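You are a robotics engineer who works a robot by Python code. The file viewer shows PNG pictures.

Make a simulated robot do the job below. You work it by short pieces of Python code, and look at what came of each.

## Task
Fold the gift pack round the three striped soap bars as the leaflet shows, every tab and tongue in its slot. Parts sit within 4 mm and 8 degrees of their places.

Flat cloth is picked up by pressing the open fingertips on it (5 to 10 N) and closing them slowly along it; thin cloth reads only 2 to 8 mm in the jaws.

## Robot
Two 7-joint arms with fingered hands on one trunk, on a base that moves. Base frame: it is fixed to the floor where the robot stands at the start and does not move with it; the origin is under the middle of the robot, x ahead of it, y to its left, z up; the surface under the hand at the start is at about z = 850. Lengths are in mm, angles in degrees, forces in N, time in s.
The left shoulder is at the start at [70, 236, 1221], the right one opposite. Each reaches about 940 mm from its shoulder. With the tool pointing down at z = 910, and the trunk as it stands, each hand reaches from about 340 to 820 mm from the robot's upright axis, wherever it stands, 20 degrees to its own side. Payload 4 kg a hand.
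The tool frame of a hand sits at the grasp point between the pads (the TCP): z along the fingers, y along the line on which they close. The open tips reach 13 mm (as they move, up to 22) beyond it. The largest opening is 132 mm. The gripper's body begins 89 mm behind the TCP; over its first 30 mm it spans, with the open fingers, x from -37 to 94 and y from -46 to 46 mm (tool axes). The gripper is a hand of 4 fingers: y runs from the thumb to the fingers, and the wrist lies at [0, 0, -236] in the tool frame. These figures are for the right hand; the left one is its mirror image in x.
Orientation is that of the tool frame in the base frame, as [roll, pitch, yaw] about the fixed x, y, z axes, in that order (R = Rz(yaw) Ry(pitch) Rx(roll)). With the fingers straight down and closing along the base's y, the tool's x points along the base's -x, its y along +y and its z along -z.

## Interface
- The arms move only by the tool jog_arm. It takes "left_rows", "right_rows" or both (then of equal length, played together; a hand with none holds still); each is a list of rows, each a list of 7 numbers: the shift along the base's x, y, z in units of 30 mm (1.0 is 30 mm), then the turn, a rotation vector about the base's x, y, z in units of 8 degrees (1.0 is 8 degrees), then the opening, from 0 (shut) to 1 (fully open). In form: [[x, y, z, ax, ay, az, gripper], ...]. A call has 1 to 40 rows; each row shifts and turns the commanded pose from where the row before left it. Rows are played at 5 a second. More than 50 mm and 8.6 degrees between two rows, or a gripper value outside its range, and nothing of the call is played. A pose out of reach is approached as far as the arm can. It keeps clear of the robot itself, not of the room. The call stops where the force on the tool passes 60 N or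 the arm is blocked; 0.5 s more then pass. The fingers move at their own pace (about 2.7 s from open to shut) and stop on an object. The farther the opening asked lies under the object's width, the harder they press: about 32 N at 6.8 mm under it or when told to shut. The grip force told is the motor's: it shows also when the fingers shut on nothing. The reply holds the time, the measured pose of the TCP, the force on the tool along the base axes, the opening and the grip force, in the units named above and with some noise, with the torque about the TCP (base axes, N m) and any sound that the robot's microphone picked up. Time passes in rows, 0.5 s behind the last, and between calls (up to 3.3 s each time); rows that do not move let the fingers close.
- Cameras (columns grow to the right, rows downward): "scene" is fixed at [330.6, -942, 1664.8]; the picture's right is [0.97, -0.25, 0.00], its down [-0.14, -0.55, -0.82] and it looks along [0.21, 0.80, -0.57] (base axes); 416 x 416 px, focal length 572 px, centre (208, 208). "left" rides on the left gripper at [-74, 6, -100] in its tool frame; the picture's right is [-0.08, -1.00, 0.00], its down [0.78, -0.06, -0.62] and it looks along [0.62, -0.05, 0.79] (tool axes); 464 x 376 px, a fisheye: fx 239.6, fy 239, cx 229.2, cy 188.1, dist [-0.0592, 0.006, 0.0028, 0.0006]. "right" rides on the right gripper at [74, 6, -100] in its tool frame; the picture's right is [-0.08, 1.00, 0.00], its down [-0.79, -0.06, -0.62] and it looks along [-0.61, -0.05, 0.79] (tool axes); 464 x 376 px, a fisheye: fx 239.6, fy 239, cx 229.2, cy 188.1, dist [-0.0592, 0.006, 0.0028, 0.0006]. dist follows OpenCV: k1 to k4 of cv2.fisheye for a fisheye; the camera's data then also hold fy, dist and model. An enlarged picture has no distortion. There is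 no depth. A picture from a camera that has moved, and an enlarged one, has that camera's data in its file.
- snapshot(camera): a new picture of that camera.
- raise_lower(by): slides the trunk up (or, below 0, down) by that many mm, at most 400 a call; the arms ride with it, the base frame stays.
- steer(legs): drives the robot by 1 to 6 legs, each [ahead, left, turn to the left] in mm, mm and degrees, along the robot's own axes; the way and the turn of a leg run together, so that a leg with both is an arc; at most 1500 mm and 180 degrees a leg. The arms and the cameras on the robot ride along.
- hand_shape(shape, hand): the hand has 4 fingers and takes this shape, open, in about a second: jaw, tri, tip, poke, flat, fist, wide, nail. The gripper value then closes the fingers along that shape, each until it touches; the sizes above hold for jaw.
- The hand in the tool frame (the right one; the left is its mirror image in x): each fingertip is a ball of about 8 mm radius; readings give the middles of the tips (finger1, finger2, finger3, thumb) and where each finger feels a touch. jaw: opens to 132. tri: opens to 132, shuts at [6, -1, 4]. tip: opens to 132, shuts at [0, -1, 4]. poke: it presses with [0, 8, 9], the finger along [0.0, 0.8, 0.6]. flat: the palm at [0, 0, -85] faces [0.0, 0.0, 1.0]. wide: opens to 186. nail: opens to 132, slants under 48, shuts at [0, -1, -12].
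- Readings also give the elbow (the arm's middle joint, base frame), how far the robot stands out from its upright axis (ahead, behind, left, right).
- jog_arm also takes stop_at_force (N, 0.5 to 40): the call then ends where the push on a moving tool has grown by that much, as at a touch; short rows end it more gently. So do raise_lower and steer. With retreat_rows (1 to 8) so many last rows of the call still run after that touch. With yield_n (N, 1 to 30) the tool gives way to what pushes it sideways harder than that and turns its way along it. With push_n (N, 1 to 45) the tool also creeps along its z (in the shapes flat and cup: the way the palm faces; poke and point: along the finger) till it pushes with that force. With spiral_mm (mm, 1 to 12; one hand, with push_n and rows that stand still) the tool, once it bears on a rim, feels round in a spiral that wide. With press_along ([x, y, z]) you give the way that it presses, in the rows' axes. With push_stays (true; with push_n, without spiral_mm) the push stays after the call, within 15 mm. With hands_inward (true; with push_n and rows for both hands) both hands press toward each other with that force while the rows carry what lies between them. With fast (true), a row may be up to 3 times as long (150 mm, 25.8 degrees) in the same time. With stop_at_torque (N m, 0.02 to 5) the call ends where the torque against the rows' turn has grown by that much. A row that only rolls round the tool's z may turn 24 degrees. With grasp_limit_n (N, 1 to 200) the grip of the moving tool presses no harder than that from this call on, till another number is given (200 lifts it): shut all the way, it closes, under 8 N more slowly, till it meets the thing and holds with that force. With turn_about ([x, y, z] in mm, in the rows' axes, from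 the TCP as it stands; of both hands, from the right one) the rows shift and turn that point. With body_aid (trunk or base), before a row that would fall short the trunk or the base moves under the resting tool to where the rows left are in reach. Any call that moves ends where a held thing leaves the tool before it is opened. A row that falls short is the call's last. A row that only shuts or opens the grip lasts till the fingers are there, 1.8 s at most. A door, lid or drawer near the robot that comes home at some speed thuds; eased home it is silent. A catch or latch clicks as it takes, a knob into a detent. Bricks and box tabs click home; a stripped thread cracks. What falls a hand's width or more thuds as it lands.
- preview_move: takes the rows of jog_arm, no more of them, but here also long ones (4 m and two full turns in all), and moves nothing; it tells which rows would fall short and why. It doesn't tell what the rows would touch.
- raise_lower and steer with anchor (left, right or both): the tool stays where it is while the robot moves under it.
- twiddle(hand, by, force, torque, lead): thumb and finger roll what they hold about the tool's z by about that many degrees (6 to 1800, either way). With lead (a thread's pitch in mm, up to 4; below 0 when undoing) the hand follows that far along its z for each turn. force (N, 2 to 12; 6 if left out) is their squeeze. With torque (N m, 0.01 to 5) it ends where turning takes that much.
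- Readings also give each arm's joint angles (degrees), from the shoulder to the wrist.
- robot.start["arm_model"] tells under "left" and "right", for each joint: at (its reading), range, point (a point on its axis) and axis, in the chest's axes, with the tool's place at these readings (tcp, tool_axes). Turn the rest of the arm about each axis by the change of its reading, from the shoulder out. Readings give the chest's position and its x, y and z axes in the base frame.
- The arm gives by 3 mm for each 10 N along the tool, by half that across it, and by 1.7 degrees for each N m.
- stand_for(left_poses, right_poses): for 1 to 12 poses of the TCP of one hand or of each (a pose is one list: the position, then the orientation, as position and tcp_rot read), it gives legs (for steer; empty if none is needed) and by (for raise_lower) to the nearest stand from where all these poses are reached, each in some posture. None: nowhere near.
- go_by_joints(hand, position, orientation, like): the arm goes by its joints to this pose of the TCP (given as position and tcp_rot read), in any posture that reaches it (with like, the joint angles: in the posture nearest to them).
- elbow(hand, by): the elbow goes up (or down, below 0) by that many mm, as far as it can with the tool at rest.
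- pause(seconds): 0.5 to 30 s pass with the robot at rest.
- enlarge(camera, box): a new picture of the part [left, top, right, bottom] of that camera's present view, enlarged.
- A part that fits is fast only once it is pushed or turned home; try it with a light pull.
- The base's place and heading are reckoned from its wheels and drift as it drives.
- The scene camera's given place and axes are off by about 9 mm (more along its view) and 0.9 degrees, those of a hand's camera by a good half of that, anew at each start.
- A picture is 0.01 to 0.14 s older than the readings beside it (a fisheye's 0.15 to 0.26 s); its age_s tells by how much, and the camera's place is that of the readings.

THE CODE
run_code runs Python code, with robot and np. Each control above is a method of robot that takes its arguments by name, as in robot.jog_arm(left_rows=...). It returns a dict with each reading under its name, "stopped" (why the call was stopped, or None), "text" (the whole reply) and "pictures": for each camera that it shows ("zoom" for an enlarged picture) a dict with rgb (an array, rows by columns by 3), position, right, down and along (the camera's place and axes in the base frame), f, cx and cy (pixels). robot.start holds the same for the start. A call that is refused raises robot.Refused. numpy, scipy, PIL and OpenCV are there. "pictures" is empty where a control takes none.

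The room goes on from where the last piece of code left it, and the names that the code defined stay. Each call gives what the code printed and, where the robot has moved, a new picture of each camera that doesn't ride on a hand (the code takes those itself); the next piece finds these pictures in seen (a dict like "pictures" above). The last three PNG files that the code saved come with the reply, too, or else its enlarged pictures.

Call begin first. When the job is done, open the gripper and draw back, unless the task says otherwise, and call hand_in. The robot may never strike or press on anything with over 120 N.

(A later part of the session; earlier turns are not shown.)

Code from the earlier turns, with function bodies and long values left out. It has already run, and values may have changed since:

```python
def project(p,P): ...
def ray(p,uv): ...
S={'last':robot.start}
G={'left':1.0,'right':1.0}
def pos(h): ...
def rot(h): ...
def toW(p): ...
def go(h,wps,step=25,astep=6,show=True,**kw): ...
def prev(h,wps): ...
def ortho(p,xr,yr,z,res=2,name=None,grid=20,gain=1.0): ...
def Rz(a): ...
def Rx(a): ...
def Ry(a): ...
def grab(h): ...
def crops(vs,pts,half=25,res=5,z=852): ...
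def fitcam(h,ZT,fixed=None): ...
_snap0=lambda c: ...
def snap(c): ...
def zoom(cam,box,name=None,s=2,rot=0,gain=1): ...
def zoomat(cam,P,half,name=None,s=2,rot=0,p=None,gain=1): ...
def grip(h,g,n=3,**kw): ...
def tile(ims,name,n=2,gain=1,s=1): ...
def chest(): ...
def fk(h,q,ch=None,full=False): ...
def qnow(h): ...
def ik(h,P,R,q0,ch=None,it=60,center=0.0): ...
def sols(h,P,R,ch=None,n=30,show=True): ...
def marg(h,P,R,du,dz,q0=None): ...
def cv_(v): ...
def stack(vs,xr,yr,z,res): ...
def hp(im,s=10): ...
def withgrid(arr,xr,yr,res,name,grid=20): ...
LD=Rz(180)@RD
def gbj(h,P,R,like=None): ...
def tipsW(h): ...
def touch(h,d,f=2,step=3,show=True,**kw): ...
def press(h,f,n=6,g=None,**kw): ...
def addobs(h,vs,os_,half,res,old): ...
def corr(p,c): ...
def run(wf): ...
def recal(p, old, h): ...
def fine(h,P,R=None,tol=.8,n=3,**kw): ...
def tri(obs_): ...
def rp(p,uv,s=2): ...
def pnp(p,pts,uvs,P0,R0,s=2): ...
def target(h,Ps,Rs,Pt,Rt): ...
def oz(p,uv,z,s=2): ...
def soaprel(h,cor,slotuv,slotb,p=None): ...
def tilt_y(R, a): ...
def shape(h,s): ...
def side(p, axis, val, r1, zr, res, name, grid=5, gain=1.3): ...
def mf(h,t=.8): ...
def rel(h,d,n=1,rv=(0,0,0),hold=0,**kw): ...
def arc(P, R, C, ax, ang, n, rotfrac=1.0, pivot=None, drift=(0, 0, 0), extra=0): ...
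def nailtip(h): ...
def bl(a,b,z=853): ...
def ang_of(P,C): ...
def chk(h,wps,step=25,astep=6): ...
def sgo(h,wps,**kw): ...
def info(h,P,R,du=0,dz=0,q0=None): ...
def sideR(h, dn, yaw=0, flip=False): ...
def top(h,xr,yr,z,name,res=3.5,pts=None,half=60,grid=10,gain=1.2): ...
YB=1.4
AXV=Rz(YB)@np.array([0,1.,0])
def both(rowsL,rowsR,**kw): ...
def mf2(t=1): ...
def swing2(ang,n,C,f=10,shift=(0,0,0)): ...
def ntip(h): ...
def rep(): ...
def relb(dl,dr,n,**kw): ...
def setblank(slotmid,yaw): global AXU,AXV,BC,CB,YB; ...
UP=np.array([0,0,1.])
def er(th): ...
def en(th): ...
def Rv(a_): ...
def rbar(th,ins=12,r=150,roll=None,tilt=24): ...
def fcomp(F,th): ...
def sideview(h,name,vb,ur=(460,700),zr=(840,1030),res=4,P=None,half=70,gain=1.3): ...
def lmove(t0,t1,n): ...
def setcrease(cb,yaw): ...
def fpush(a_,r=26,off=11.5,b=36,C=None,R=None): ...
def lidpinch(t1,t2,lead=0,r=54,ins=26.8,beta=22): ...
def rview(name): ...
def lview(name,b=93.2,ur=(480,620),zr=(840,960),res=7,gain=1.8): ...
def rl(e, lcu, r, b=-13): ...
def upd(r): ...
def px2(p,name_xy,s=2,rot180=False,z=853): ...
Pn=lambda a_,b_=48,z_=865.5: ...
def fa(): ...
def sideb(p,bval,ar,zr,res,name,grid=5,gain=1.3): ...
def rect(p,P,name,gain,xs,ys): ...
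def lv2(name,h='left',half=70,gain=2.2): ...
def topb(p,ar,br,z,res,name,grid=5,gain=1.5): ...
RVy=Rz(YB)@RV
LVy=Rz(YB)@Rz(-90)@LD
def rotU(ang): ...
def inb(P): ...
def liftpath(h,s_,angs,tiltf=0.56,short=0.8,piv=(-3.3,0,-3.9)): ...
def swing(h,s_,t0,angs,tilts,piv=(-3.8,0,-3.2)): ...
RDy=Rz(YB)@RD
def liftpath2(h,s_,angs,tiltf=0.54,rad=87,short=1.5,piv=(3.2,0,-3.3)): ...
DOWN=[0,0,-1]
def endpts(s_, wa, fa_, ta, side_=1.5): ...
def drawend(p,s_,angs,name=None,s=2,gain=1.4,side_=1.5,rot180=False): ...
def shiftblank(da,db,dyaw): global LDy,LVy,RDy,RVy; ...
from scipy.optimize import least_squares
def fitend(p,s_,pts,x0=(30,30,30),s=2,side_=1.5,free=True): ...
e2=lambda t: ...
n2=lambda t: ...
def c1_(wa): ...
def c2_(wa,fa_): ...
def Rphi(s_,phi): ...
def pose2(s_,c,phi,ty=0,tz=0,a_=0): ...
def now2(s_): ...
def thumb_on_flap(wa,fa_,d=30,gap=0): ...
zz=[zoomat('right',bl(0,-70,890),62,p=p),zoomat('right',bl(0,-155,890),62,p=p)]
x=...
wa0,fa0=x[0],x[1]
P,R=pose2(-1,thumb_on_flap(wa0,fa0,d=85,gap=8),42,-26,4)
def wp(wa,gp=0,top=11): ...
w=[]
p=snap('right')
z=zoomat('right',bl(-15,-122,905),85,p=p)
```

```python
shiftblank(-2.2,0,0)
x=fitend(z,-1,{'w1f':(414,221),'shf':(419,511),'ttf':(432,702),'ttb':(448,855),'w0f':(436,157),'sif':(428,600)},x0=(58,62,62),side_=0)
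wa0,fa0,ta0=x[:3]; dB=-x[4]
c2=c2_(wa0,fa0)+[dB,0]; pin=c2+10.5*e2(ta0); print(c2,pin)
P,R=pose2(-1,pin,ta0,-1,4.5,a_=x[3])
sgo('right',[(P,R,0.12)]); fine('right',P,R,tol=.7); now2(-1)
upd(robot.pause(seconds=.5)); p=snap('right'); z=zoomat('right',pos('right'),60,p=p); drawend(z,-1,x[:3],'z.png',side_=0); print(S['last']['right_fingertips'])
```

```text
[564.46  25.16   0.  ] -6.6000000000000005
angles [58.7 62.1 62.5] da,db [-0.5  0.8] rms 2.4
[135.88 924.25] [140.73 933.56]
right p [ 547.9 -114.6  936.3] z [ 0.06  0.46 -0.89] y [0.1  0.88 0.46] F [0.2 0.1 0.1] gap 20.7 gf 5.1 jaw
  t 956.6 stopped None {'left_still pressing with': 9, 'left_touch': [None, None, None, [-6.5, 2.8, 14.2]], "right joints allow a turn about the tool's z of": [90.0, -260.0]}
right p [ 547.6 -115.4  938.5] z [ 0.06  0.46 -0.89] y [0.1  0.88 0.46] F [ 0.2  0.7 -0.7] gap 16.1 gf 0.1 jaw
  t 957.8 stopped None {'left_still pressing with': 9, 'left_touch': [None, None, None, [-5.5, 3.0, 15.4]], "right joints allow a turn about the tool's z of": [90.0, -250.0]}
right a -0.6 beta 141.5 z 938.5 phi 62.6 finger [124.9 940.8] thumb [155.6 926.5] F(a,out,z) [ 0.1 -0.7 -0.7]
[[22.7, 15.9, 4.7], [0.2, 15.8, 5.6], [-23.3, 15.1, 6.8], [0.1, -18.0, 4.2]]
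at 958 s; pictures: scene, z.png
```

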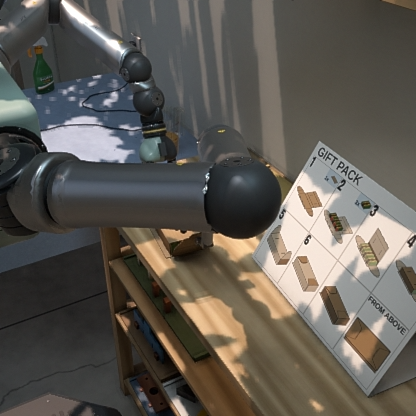

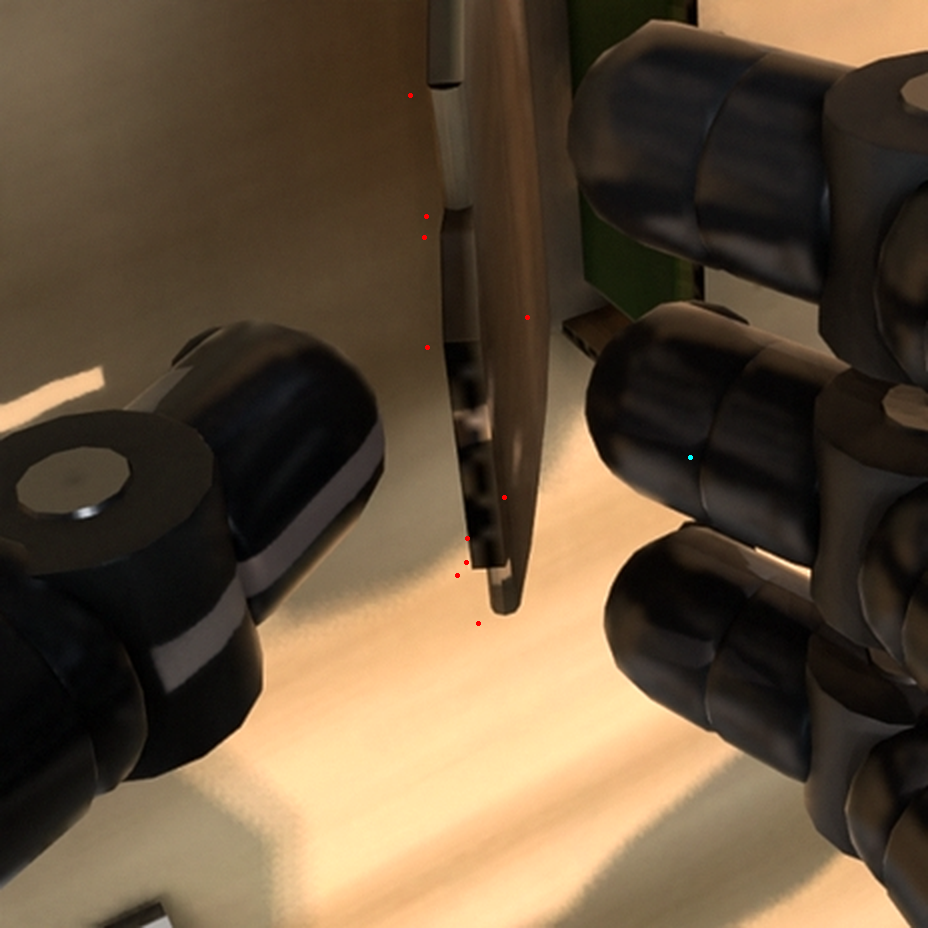

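```python
rel('right',-rot('right')[:,2]*(-0.7),n=1)
grip('right',0.0,n=5,grasp_limit_n=16); mf('right',.6); now2(-1); print(S['last']['right_fingertips'])
p=snap('right'); z=zoomat('right',pos('right'),60,p=p); drawend(z,-1,x[:3],'z.png',side_=0)
zoomat('scene',bl(0,-120,910),25,'s.png',gain=1.5)
```

```text
right p [ 546.9 -113.4  937.5] meanF [ 0.6   0.64 -0.26] touch [None, [0.1, 5.3, 5.3], None, [-0.1, 1.5, 3.1]] gap 0.0
right a -1.5 beta 139.7 z 937.5 phi 62.6 finger [128.  936.9] thumb [143.3 933.5] F(a,out,z) [0.4 0.3 0.8]
[[23.5, -1.0, 1.5], [-0.3, 10.1, 5.9], [-22.2, -2.7, 0.6], [-0.9, -5.1, 1.9]]
at 962 s; pictures: scene, z.png, s.png
```

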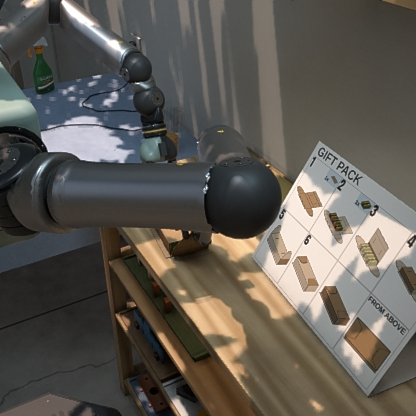

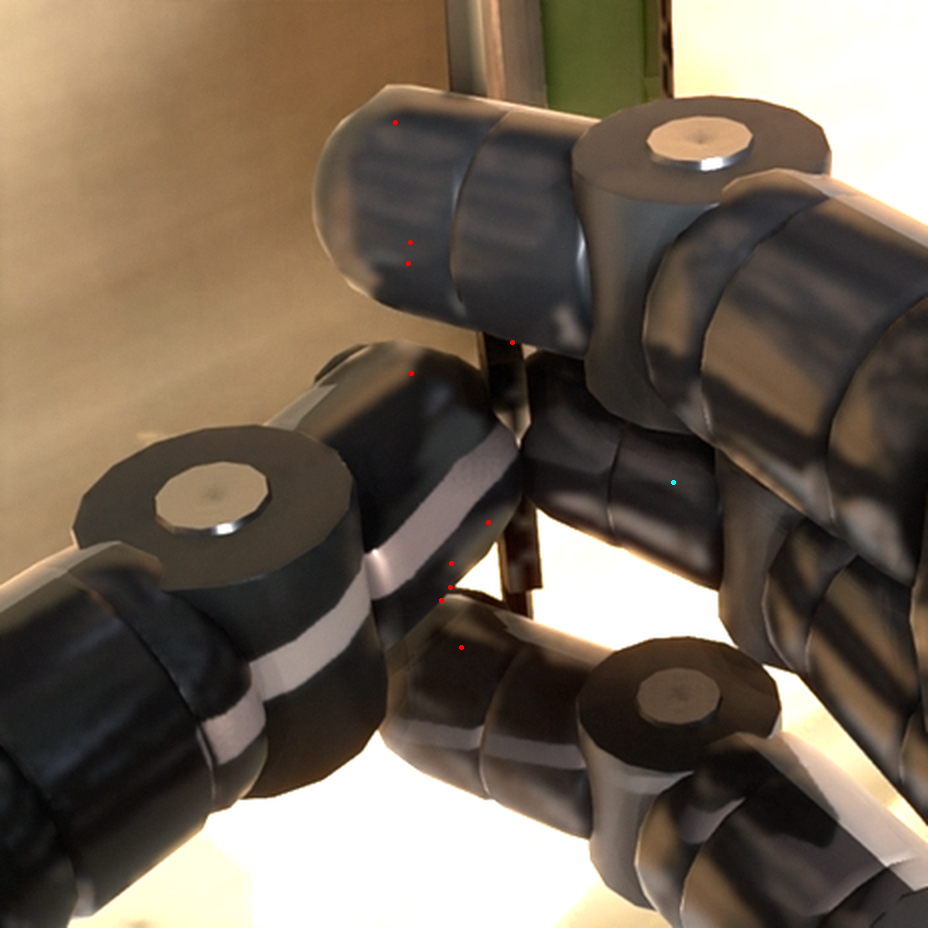

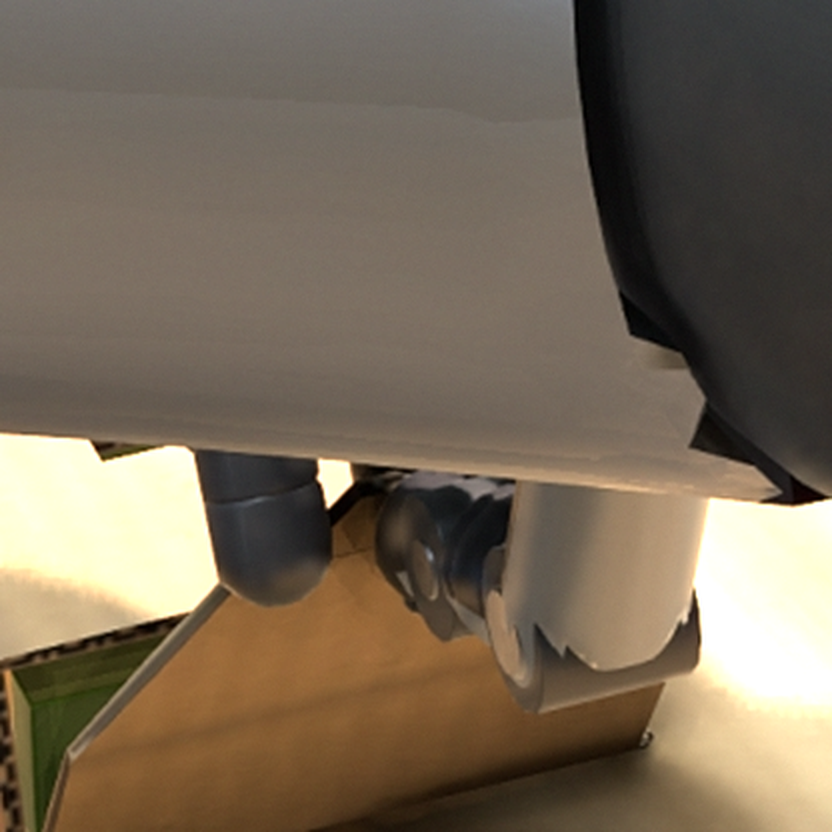

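```python
CT=np.array([3.3,13.5])   # crease in tool (y,z)
DB=np.array([dB,0]); A0=x[3]
def ph1(s_,f,wa_e=38,fa_e=38,psi_e=60,comp=0.7):
    wa=wa0+(wa_e-wa0)*f; fa_=fa0+(fa_e-fa0)*f; psi=psi0+(psi_e-psi0)*f
    c=c2_(wa,fa_)+DB-comp*min(1,3*f)*e2(fa_)
    return pose2(s_,c,fa_+psi,CT[0],CT[1],a_=A0)
t_,phi_=now2(-1); psi0=phi_-fa0
cnow=t_+CT[0]*n2(phi_)-CT[1]*e2(phi_); print(cnow, c2_(wa0,fa0)+DB)
off=cnow-(c2_(wa0,fa0)+DB)
w=[]
for f in np.linspace(0,1,11)[1:]:
    P,R=ph1(-1,f); w.append((P+(-AXV*off[0]+UP*off[1])*(1-f),R,None,1))
sgo('right',w); mf('right',.6); now2(-1); print(S['last']['right_fingertips'])
p=snap('right'); z=zoomat('right',pos('right')+[0,0,-10],85,p=p); drawend(z,-1,(38,38,92),'z.png',side_=0)
zoomat('scene',bl(0,-140,895),25,'s.png',gain=1.5)
```

```text
right a -1.5 beta 139.7 z 937.5 phi 62.6 finger [128.  936.9] thumb [143.3 933.5] F(a,out,z) [0.4 0.3 0.8]
[130.53 927.03] [135.88 924.25]
right p [ 546.5 -136.4  917.5] z [-0.02 -0.13 -0.99] y [ 0.11  0.98 -0.14] F [0.3 1.1 0.2] gap 0.0 gf 15.8 jaw
  t 965.1 stopped None {'left_still pressing with': 9, 'left_touch': [None, None, None, [-5.2, 3.2, 13.5]], 'right_touch': [None, [-0.4, 5.1, 4.5], None, [0.4, 1.1, 2.3]], "right joints allow a turn about the tool's z of": [70.0, -280.0]}
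right p [ 546.5 -136.5  917.5] meanF [0.32 0.85 0.1 ] touch [None, [0.3, 5.8, 5.0], None, [0.7, 1.0, 2.0]] gap 0.0
right a 0.7 beta 162.7 z 917.5 phi 97.9 finger [153.9 910.9] thumb [168.6 915.4] F(a,out,z) [-0.2 -0.8  0.1]
[[23.5, -1.0, 1.5], [0.4, 9.6, 5.3], [-22.2, -2.7, 0.6], [-0.1, -5.6, 2.9]]
at 966 s; pictures: scene, z.png, s.png
```

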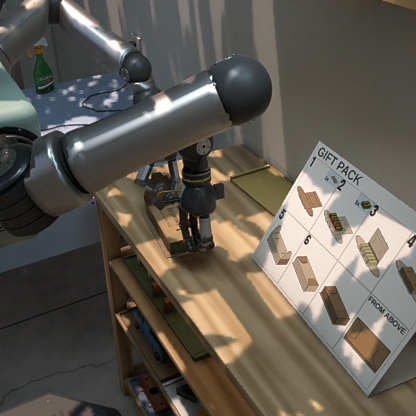

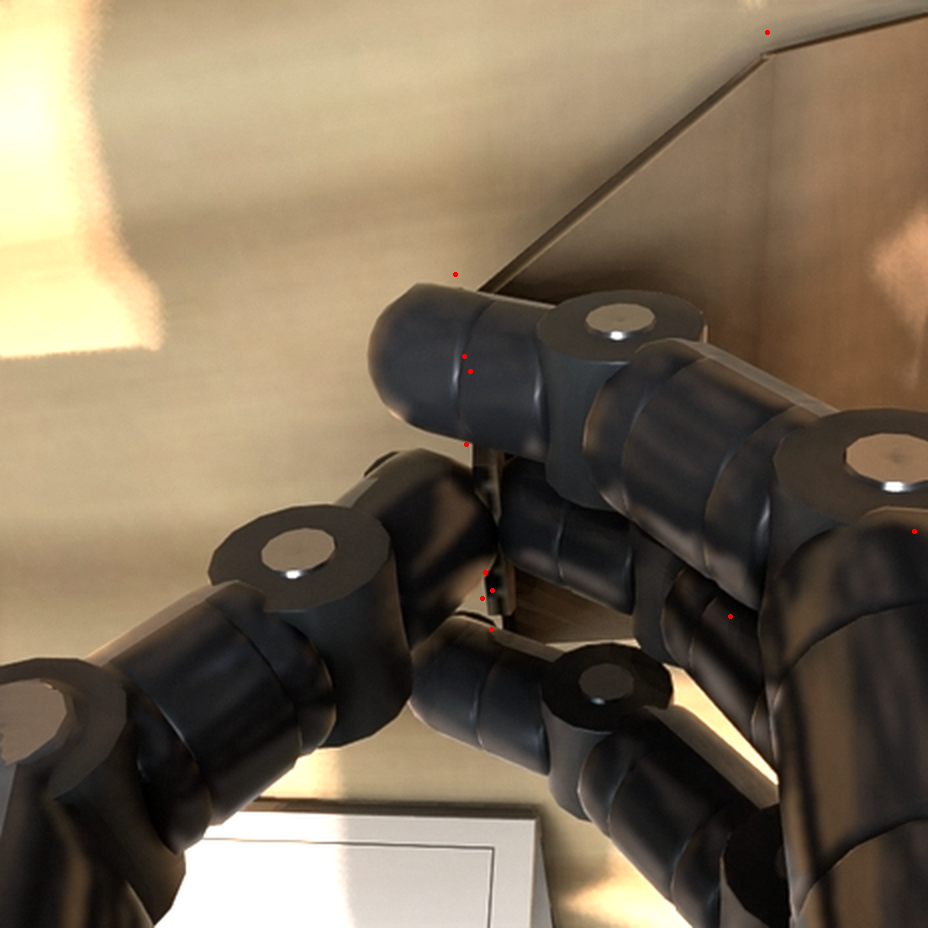

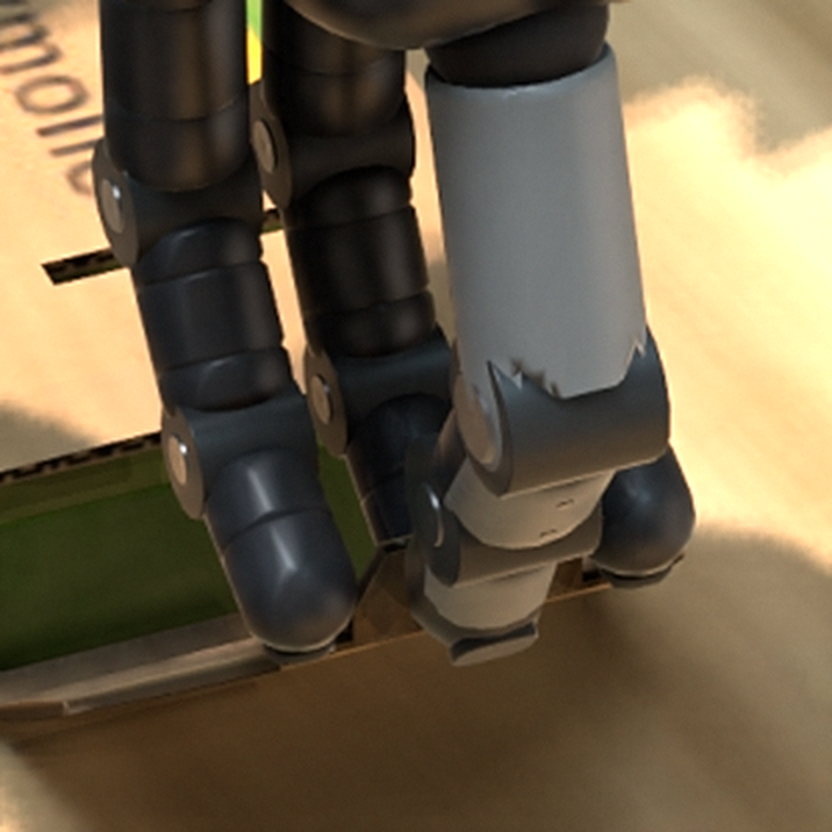

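```python
ims=[]
for psi in (72,84):
    c=c2_(38,38)+DB-0.7*e2(38)
    t_,phi_=now2(-1)
    w=[pose2(-1,c,ph,CT[0],CT[1],a_=A0)+(None,1) for ph in np.linspace(phi_,38+psi,4)[1:]]
    sgo('right',w,show=False); mf('right',.6); now2(-1); print(S['last']['right_fingertips'], S['last']['right_moment'])
    p=snap('right'); z=zoomat('right',pos('right')+[0,10,-10],85,p=p); ims.append(drawend(z,-1,(38,38,38+psi-4),None,s=1.5,side_=0))
tile(ims,'z.png')
zoomat('scene',bl(0,-140,895),25,'s.png',gain=1.5)
```

```text
right a 0.7 beta 162.7 z 917.5 phi 97.9 finger [153.9 910.9] thumb [168.6 915.4] F(a,out,z) [-0.2 -0.8  0.1]
right p [ 546.  -131.2  916.1] meanF [ 0.86 -1.77  2.01] touch [None, [-0.2, 4.6, 7.3], None, [-1.0, 1.1, 3.3]] gap 0.0
right a -0.3 beta 157.4 z 916.1 phi 109.8 finger [150.9 908. ] thumb [163.7 915.3] F(a,out,z) [1.5 0.7 2.5]
[[23.5, -1.0, 1.5], [0.4, 8.9, 5.4], [-22.2, -2.7, 0.6], [-0.1, -5.6, 2.9]] [0.0, 0.03, -0.04]
right a -0.3 beta 157.4 z 916.1 phi 109.8 finger [150.9 908. ] thumb [163.7 915.3] F(a,out,z) [1.5 0.7 2.5]
right p [ 545.2 -126.5  914.9] meanF [-0.28  0.12  1.06] touch [None, [0.8, 5.6, 8.4], None, [-0.4, -0.3, 3.0]] gap 0.0
right a -1.7 beta 152.9 z 914.9 phi 122.1 finger [148.2 905.6] thumb [160.6 914.9] F(a,out,z) [-0.2 -0.7  1. ]
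[[23.5, -1.0, 1.5], [0.4, 8.9, 5.4], [-22.9, -3.6, 0.9], [-0.5, -6.5, 4.1]] [0.06, 0.03, -0.03]
at 969 s; pictures: scene, z.png, s.png
```

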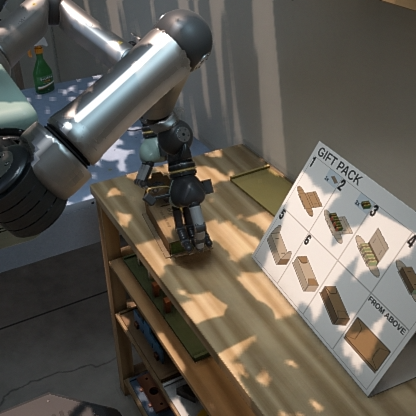

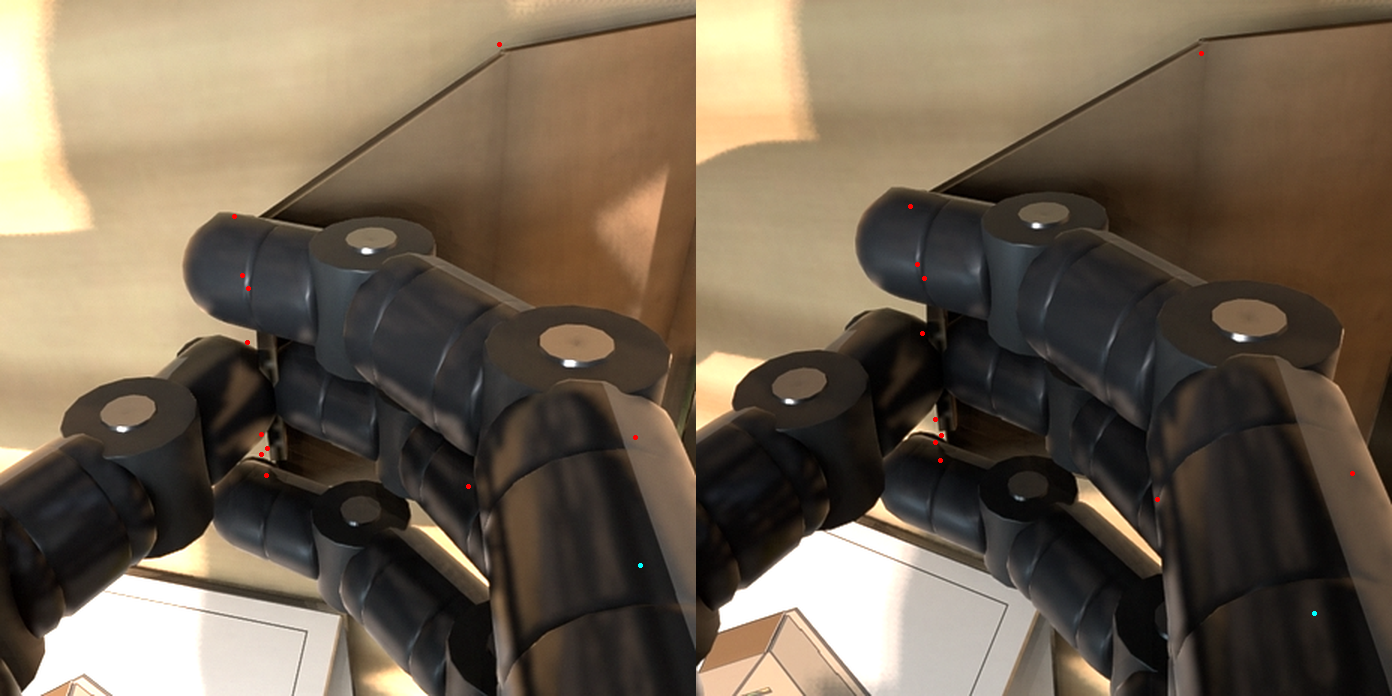

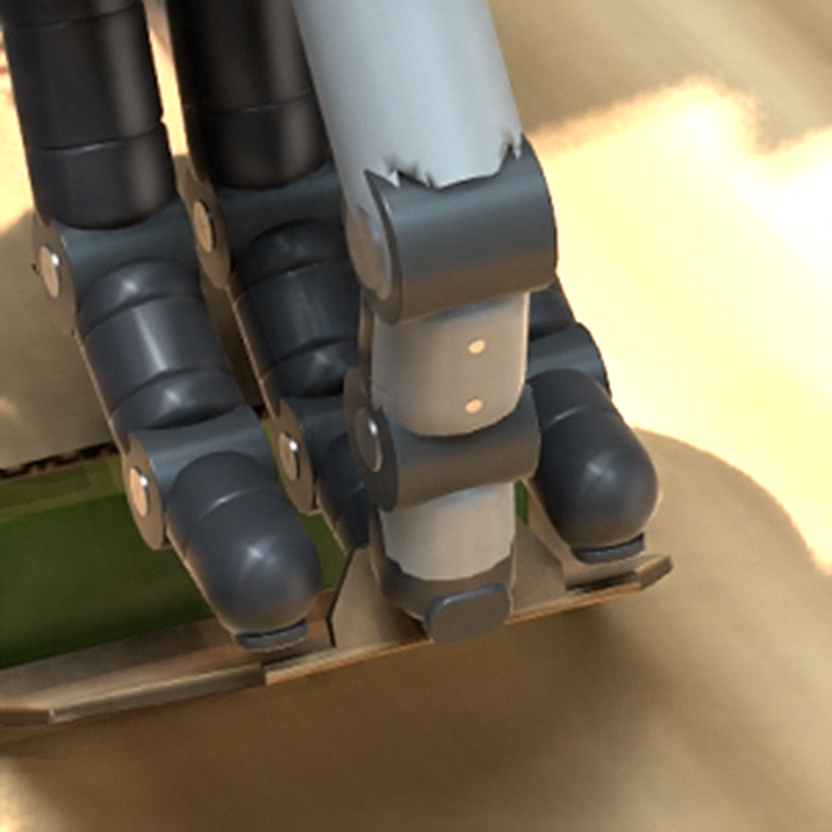

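```python
zs=zoomat('scene',bl(0,-130,885),32)
drawend(zs,-1,(28,50,118),'s.png',side_=0,gain=1.5)
```

```text
at 969 s; pictures: s.png
```

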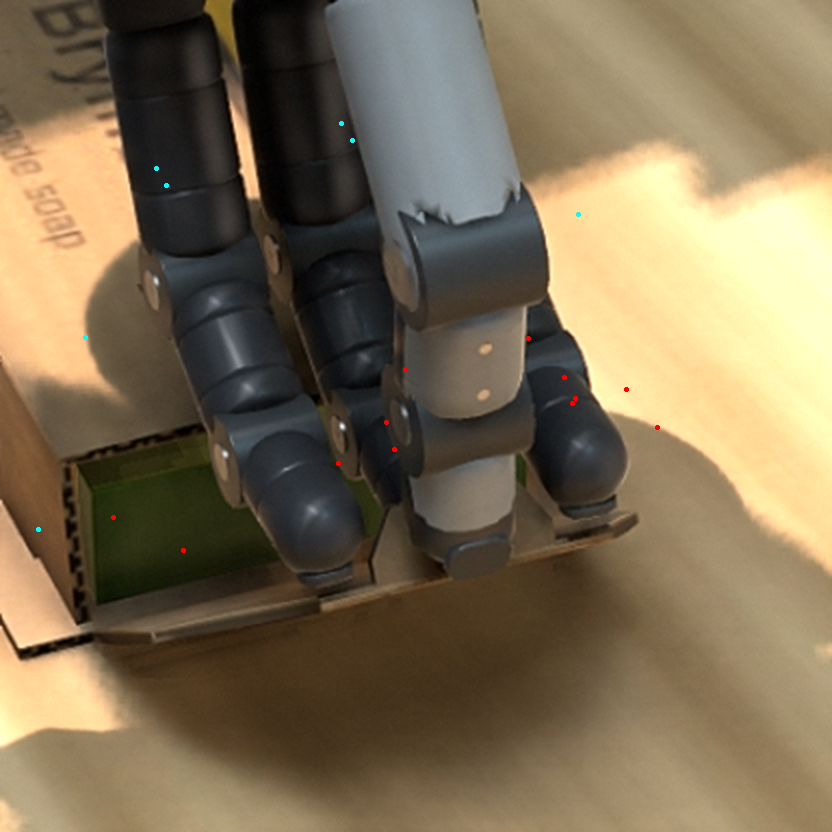

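```python
def scorr(p):
    q=dict(p); q['position']=np.asarray(p['position'])+SOFF; return q
d_=ray(zs,((20/2-.5),(650/2-.5))); d_=d_/np.linalg.norm(d_); Pl=bl(-58,-95.4,853); o=np.asarray(zs['position']); SOFF=(Pl-o)-d_*((Pl-o)@d_); print(SOFF)
zs2=scorr(zs)
x2=fitend(zs2,-1,{'w0f':(92,638),'w1f':(152,638),'shf':(320,605),'shb':(636,517),'ttf':(384,510),'tcf':(371,560)},x0=(36,37,115),side_=0,free=False)
drawend(zs2,-1,x2[:3],'s.png',side_=0,gain=1.5)
```

```text
[ 9.27 10.25 16.03]
angles [ 37.1  38.9 147.2] da,db [ 0.3 -0. ] rms 6.4
at 969 s; pictures: s.png
```

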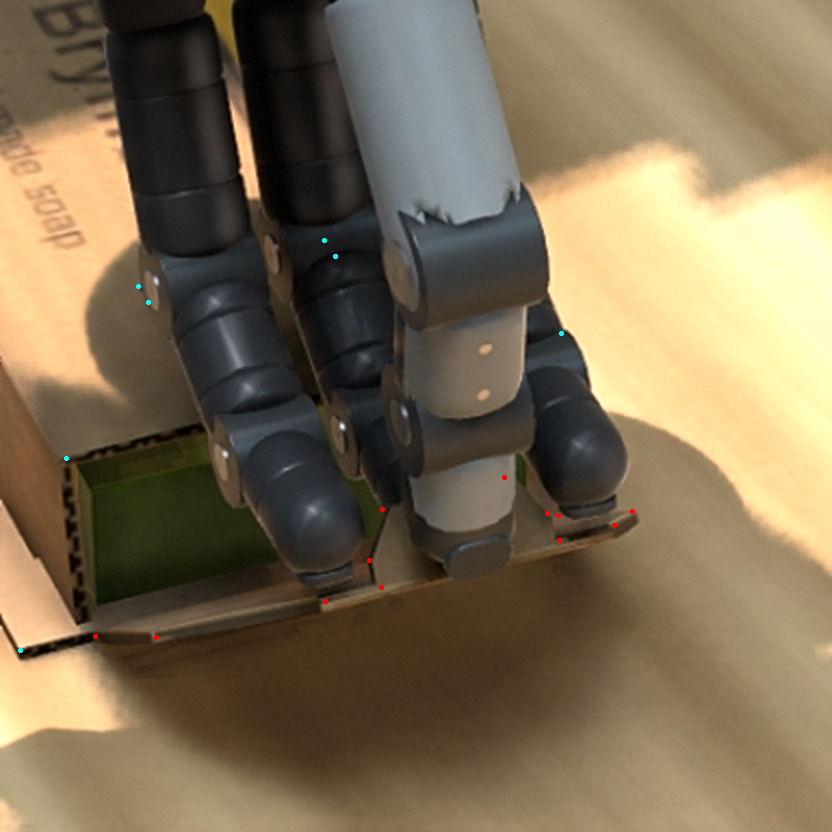

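```python
t_,phi_=now2(-1)
T0=t_-6.5*n2(phi_)-4.0*e2(phi_); print(T0)
A0=inb(pos('right'))[0]
w=[]
for f,g in ((.15,.0),(.3,.025),(.5,.05),(.7,.075),(.85,.1),(1,.12)):
    ty=-10-66*g if g>0 else -7.5
    w.append(pose2(-1,T0-1.0*f*e2(39),phi_+4.5*f,ty,4,a_=A0)+(g,1))
sgo('right',w,show=False); mf('right',.8); now2(-1); print(S['last']['right_fingertips'])
p=snap('right'); z=zoomat('right',pos('right')+[0,-8,-12],60,p=p); drawend(z,-1,(37,39,120),'z.png',side_=0,gain=2)
zs=scorr(zoomat('scene',bl(0,-150,885),25)); drawend(zs,-1,(37,39,120),'s.png',side_=0,gain=1.5)
```

```text
right a -1.7 beta 152.9 z 914.9 phi 122.1 finger [148.2 905.6] thumb [160.6 914.9] F(a,out,z) [-0.2 -0.7  1. ]
[160.53 914.97]
right p [ 546.  -122.6  907.4] meanF [ 0.01 -1.47  2.08] touch [None, None, None, [-0.6, -3.8, 4.1]] gap 12.4
right a -1.4 beta 148.9 z 907.4 phi 126.8 finger [141.4 898.9] thumb [158.4 913.2] F(a,out,z) [0.8 1.4 2.2]
[[22.6, 8.4, 3.4], [-0.2, 11.1, 2.3], [-23.7, 8.6, 3.2], [0.4, -11.1, 1.0]]
at 972 s; pictures: scene, z.png, s.png
```

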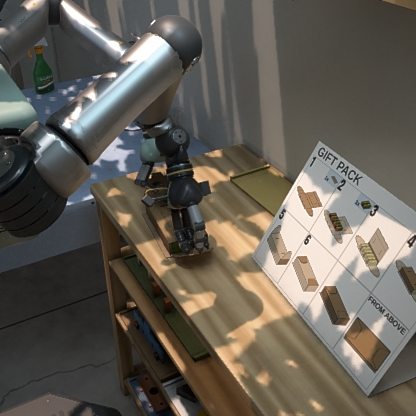

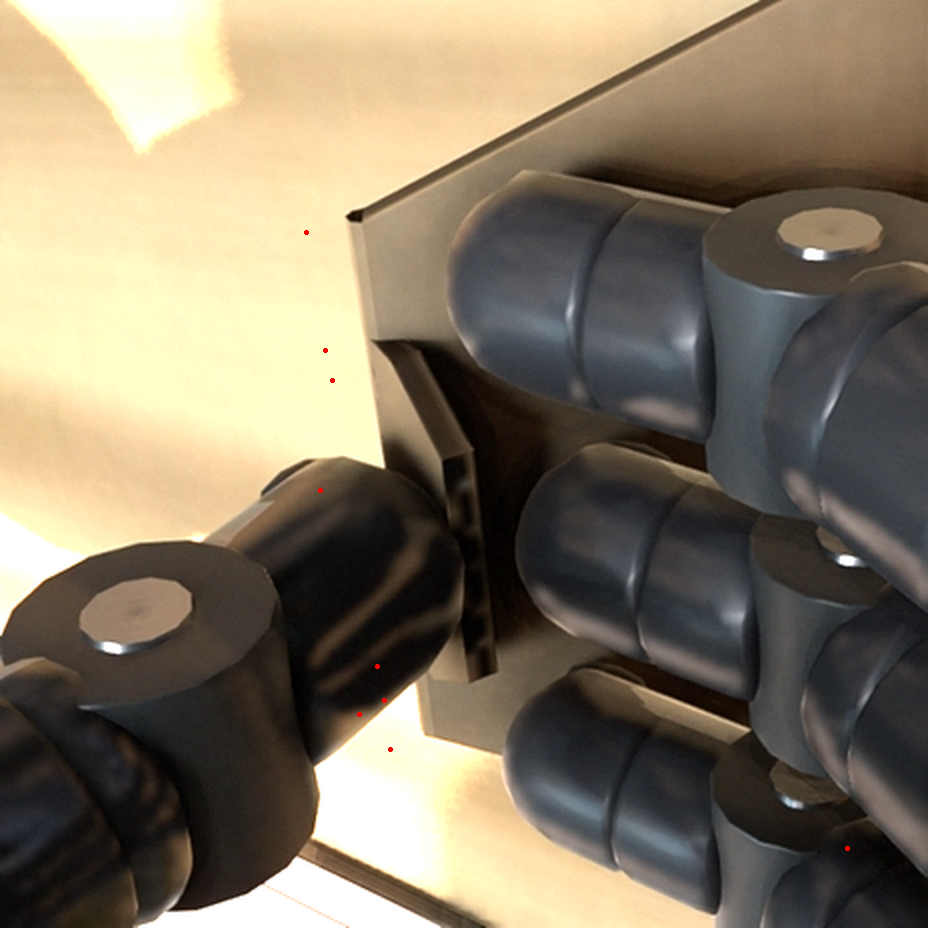

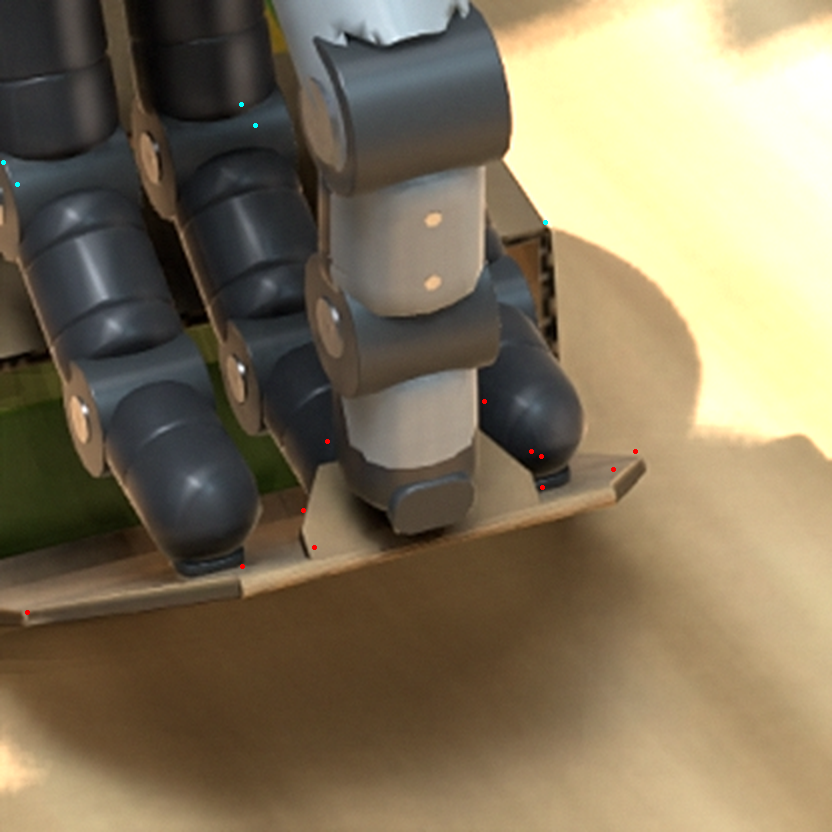

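```python
def fitloc(p,s_,pts,x0,s=2,side_=0):
    # free translation; returns flap and tongue absolute angles and crease position
    def f(x):
        E=endpts(s_,x0[0],x[0],x[1],side_=side_); d=AXU*x[2]+AXV*x[3]*s_+UP*x[4]
        return np.r_[np.concatenate([(project(p,E[k]+d)+.5)*s-np.array(v) for k,v in pts.items()]),(x[0]-x0[1])*1.0,x[2]*.5,x[3]*.5,x[4]*.5]
    r=least_squares(f,[x0[1],x0[2],0,0,0]); print('fa,ta',r.x[:2].round(1),'a',r.x[2].round(1),'crease',(c2_(x0[0],r.x[0])+r.x[3:5]).round(1),'rms',np.sqrt(np.mean(r.fun**2)).round(1)); return r.x
x2=fitloc(z,-1,{'shf':(350,216),'sif':(373,341),'tcf':(404,346),'ttf':(458,455),'ttb':(484,676),'shb':(424,735)},(37,35,148))
mf('right',.5); now2(-1)
```

```text
fa,ta [ 37.1 152.5] a -0.1 crease [160.3 899.2] rms 4.3
right p [ 545.8 -120.5  907.5] meanF [-0.05 -0.72  1.1 ] touch [None, None, None, [-0.3, -11.4, 6.5]] gap 17.1
right a -1.8 beta 146.8 z 907.5 phi 126.9 finger [137.7 894.5] thumb [164.6 915.7] F(a,out,z) [ 0.6 -0.5  0.5]
at 973 s; pictures: scene
```

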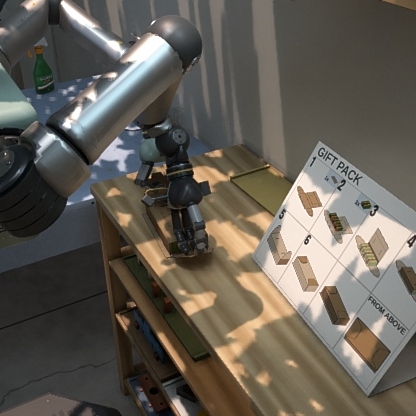

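```python
t_,phi_=now2(-1)
T0=t_-18*n2(phi_)-4.0*e2(phi_)
w=[pose2(-1,T0+4*e2(38),phi_,-21,4,a_=A0)+(0.17,2)]
sgo('right',w,show=False); mf('right',1.0); now2(-1)
p=snap('right'); z=zoomat('right',pos('right')+[0,-8,-12],60,p=p); drawend(z,-1,(37,39,120),'z.png',side_=0,gain=2)
```

```text
right a -1.8 beta 146.8 z 907.5 phi 126.9 finger [137.7 894.5] thumb [164.6 915.7] F(a,out,z) [ 0.6 -0.5  0.5]
right p [ 546.4 -120.6  907.6] meanF [-0.07  0.02  0.24] touch [None, None, None, [-0.5, -12.1, 5.4]] gap 22.7
right a -1.2 beta 146.9 z 907.6 phi 126.9 finger [135.3 891.9] thumb [166.4 916.6] F(a,out,z) [-0.4 -0.2  0.3]
at 975 s; pictures: scene, z.png
```

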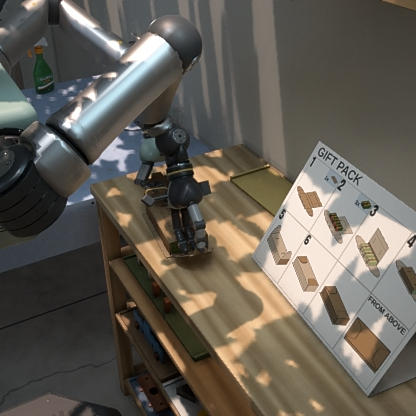

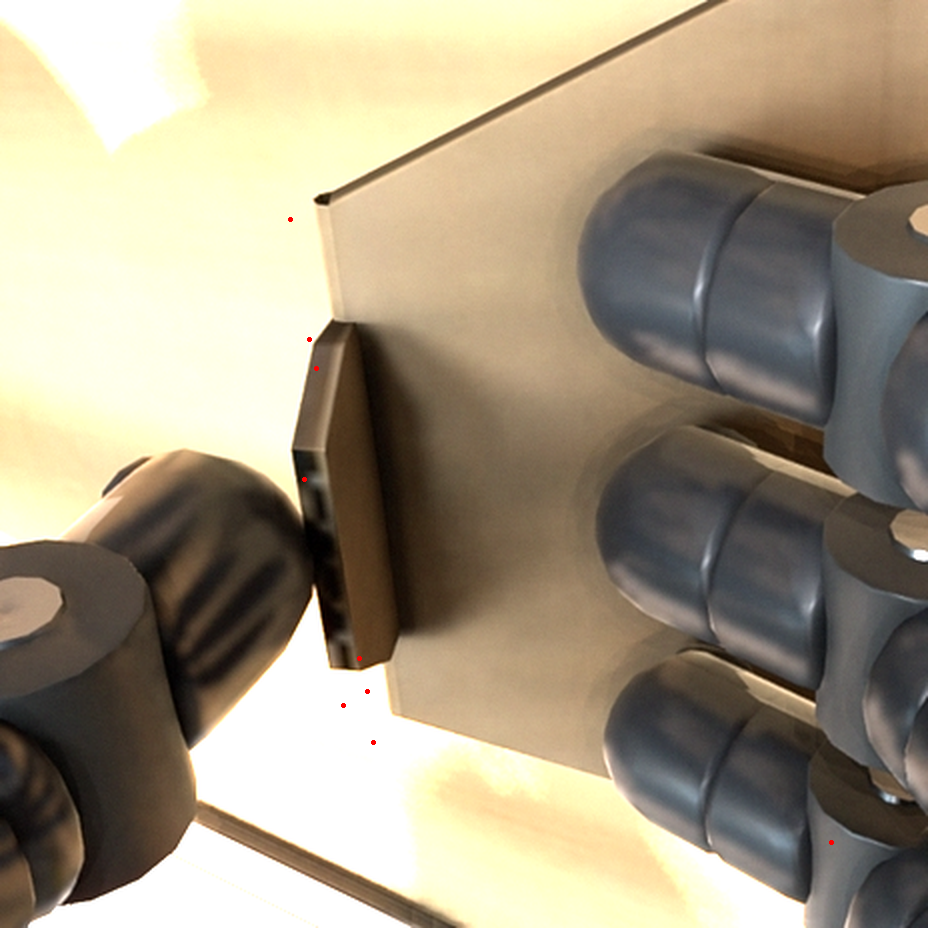

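```python
x2=fitloc(z,-1,{'shf':(318,200),'sif':(334,320),'tcf':(330,342),'ttf':(311,451),'ttb':(346,668),'shb':(393,712)},(37,35,115))
print(S['last']['right_fingertips'])
```

```text
fa,ta [ 35.1 112.3] a 1.1 crease [163.8 897.5] rms 1.8
[[23.1, 18.7, 4.9], [0.0, 18.7, 5.6], [-22.5, 18.8, 4.9], [0.4, -21.0, 4.5]]
at 975 s; pictures: none, as the robot has not moved
```

```python
w=[pose2(-1,c_,ph,-21,4.5,a_=A0)+(None,2) for c_,ph in (((168,914.5),124),((163,912),124),((159.5,911),125))]
sgo('right',w,show=False); mf('right',.5); now2(-1)
p=snap('right'); z=zoomat('right',pos('right')+[0,-12,-8],60,p=p); drawend(z,-1,(37,39,120),'z.png',side_=0,gain=2)
```

```text
right p [ 547.  -114.8  902.4] meanF [-0.42 -1.62  2.26] touch [None, None, None, [0.2, -14.0, 5.8]] gap 24.2
right a -1.2 beta 141.0 z 902.4 phi 124.7 finger [128.8 887.2] thumb [160.8 912.2] F(a,out,z) [0.7 1.2 2.2]
at 977 s; pictures: scene, z.png
```

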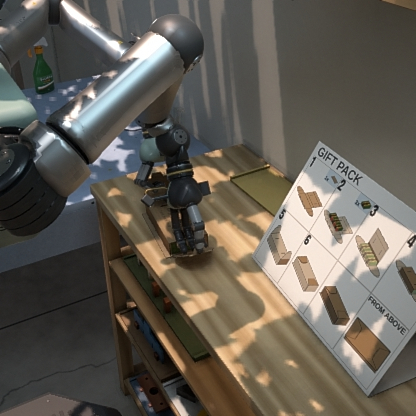

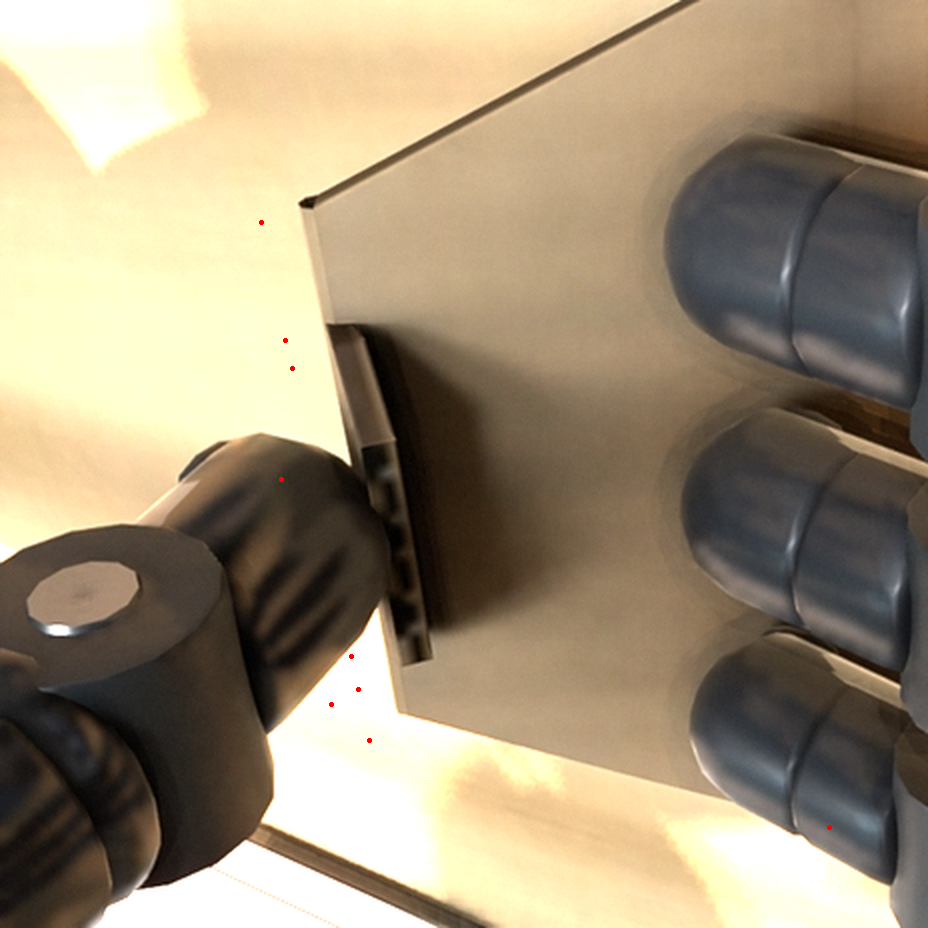

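```python
x2=fitloc(z,-1,{'shf':(303,204),'sif':(327,323),'tcf':(347,328),'ttf':(379,444),'ttb':(418,662),'shb':(398,712)},(37,35,135))
r=rel('right',AXV*3.9-UP*2.2,n=4,hold=1); mf('right',.5); now2(-1)
p=snap('right'); z=zoomat('right',pos('right')+[0,-12,-8],60,p=p); drawend(z,-1,(37,39,120),'z.png',side_=0,gain=2)
```

```text
fa,ta [ 36.5 139.8] a 0.8 crease [162.6 897.4] rms 4.3
right p [ 546.8 -113.2  902.6] meanF [-2.76 -8.1   8.59] touch [[23.5, 45.8, -17.2], [0.5, 46.9, -17.6], [-22.9, 46.4, -17.1], [-0.3, -14.6, 7.2]] gap 22.1
right a -1.6 beta 139.5 z 902.6 phi 124.6 finger [127.1 888.3] thumb [158.4 912. ] F(a,out,z) [-1.6  9.2  8.9]
at 979 s; pictures: scene, z.png
```

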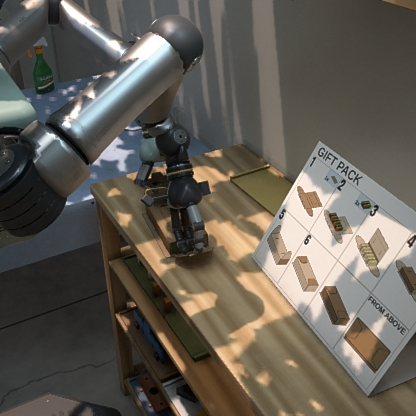

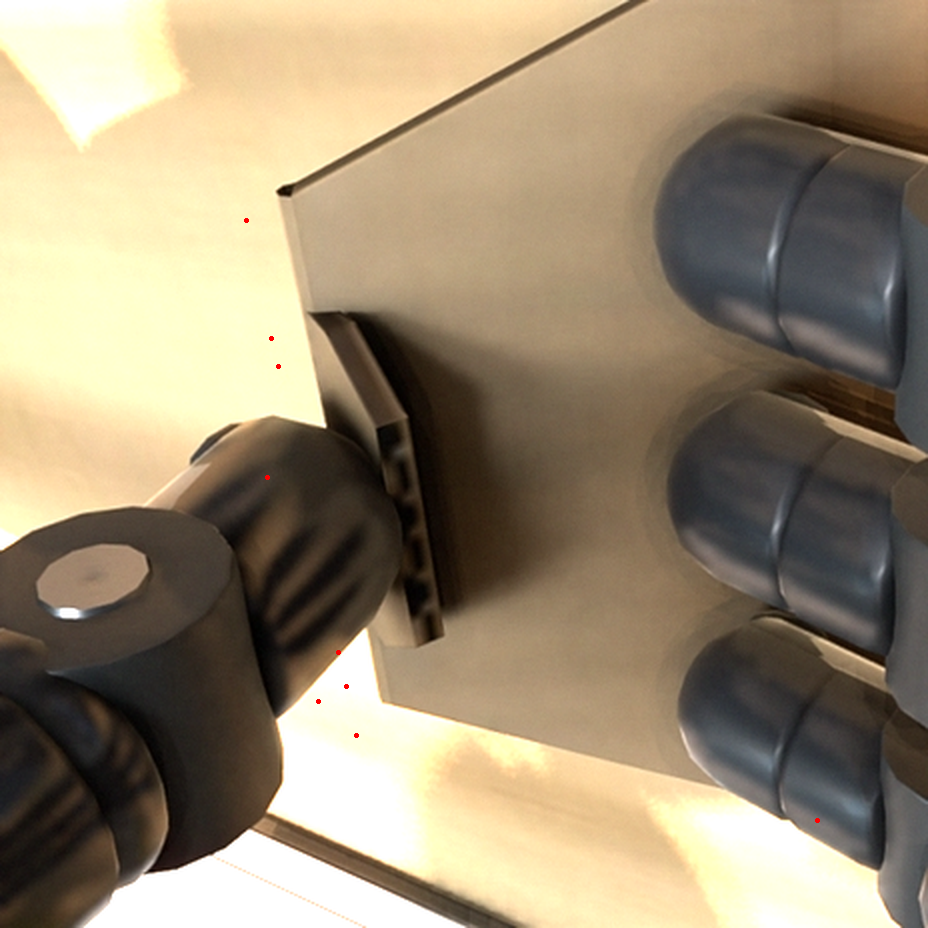

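```python
r=rel('right',-AXV*4.2+UP*2.4,n=2,hold=1); mf('right',.5); now2(-1)
grip('right',0.10,n=4); mf('right',.6); now2(-1); print(S['last']['right_fingertips'])
p=snap('right'); z=zoomat('right',pos('right')+[0,-12,-8],60,p=p); drawend(z,-1,(37,39,120),'z.png',side_=0,gain=2)
zs=scorr(zoomat('scene',bl(0,-60,885),50)); drawend(zs,-1,(37,39,120),'s.png',side_=0,gain=1.5)
```

```text
right p [ 547.6 -114.2  904.1] meanF [-0.18 -3.76  5.32] touch [None, [0.0, 47.9, -16.6], [-22.5, 48.3, -17.1], [0.0, -14.0, 6.9]] gap 23.8
right a -0.7 beta 140.4 z 904.1 phi 124.5 finger [127.3 889.5] thumb [158.9 913.8] F(a,out,z) [-0.2  4.3  4.4]
right p [ 545.7 -114.4  902.3] meanF [ 0.08 -2.89  2.99] touch [None, None, None, [0.1, -11.4, 8.0]] gap 17.2
right a -2.6 beta 140.8 z 902.3 phi 124.8 finger [132.8 891.8] thumb [157.4 910.2] F(a,out,z) [0.5 3.3 3.2]
[[22.6, 13.4, 3.2], [-0.4, 12.6, 4.0], [-23.0, 14.7, 3.4], [-0.4, -18.1, 3.0]]
at 983 s; pictures: scene, z.png, s.png
```

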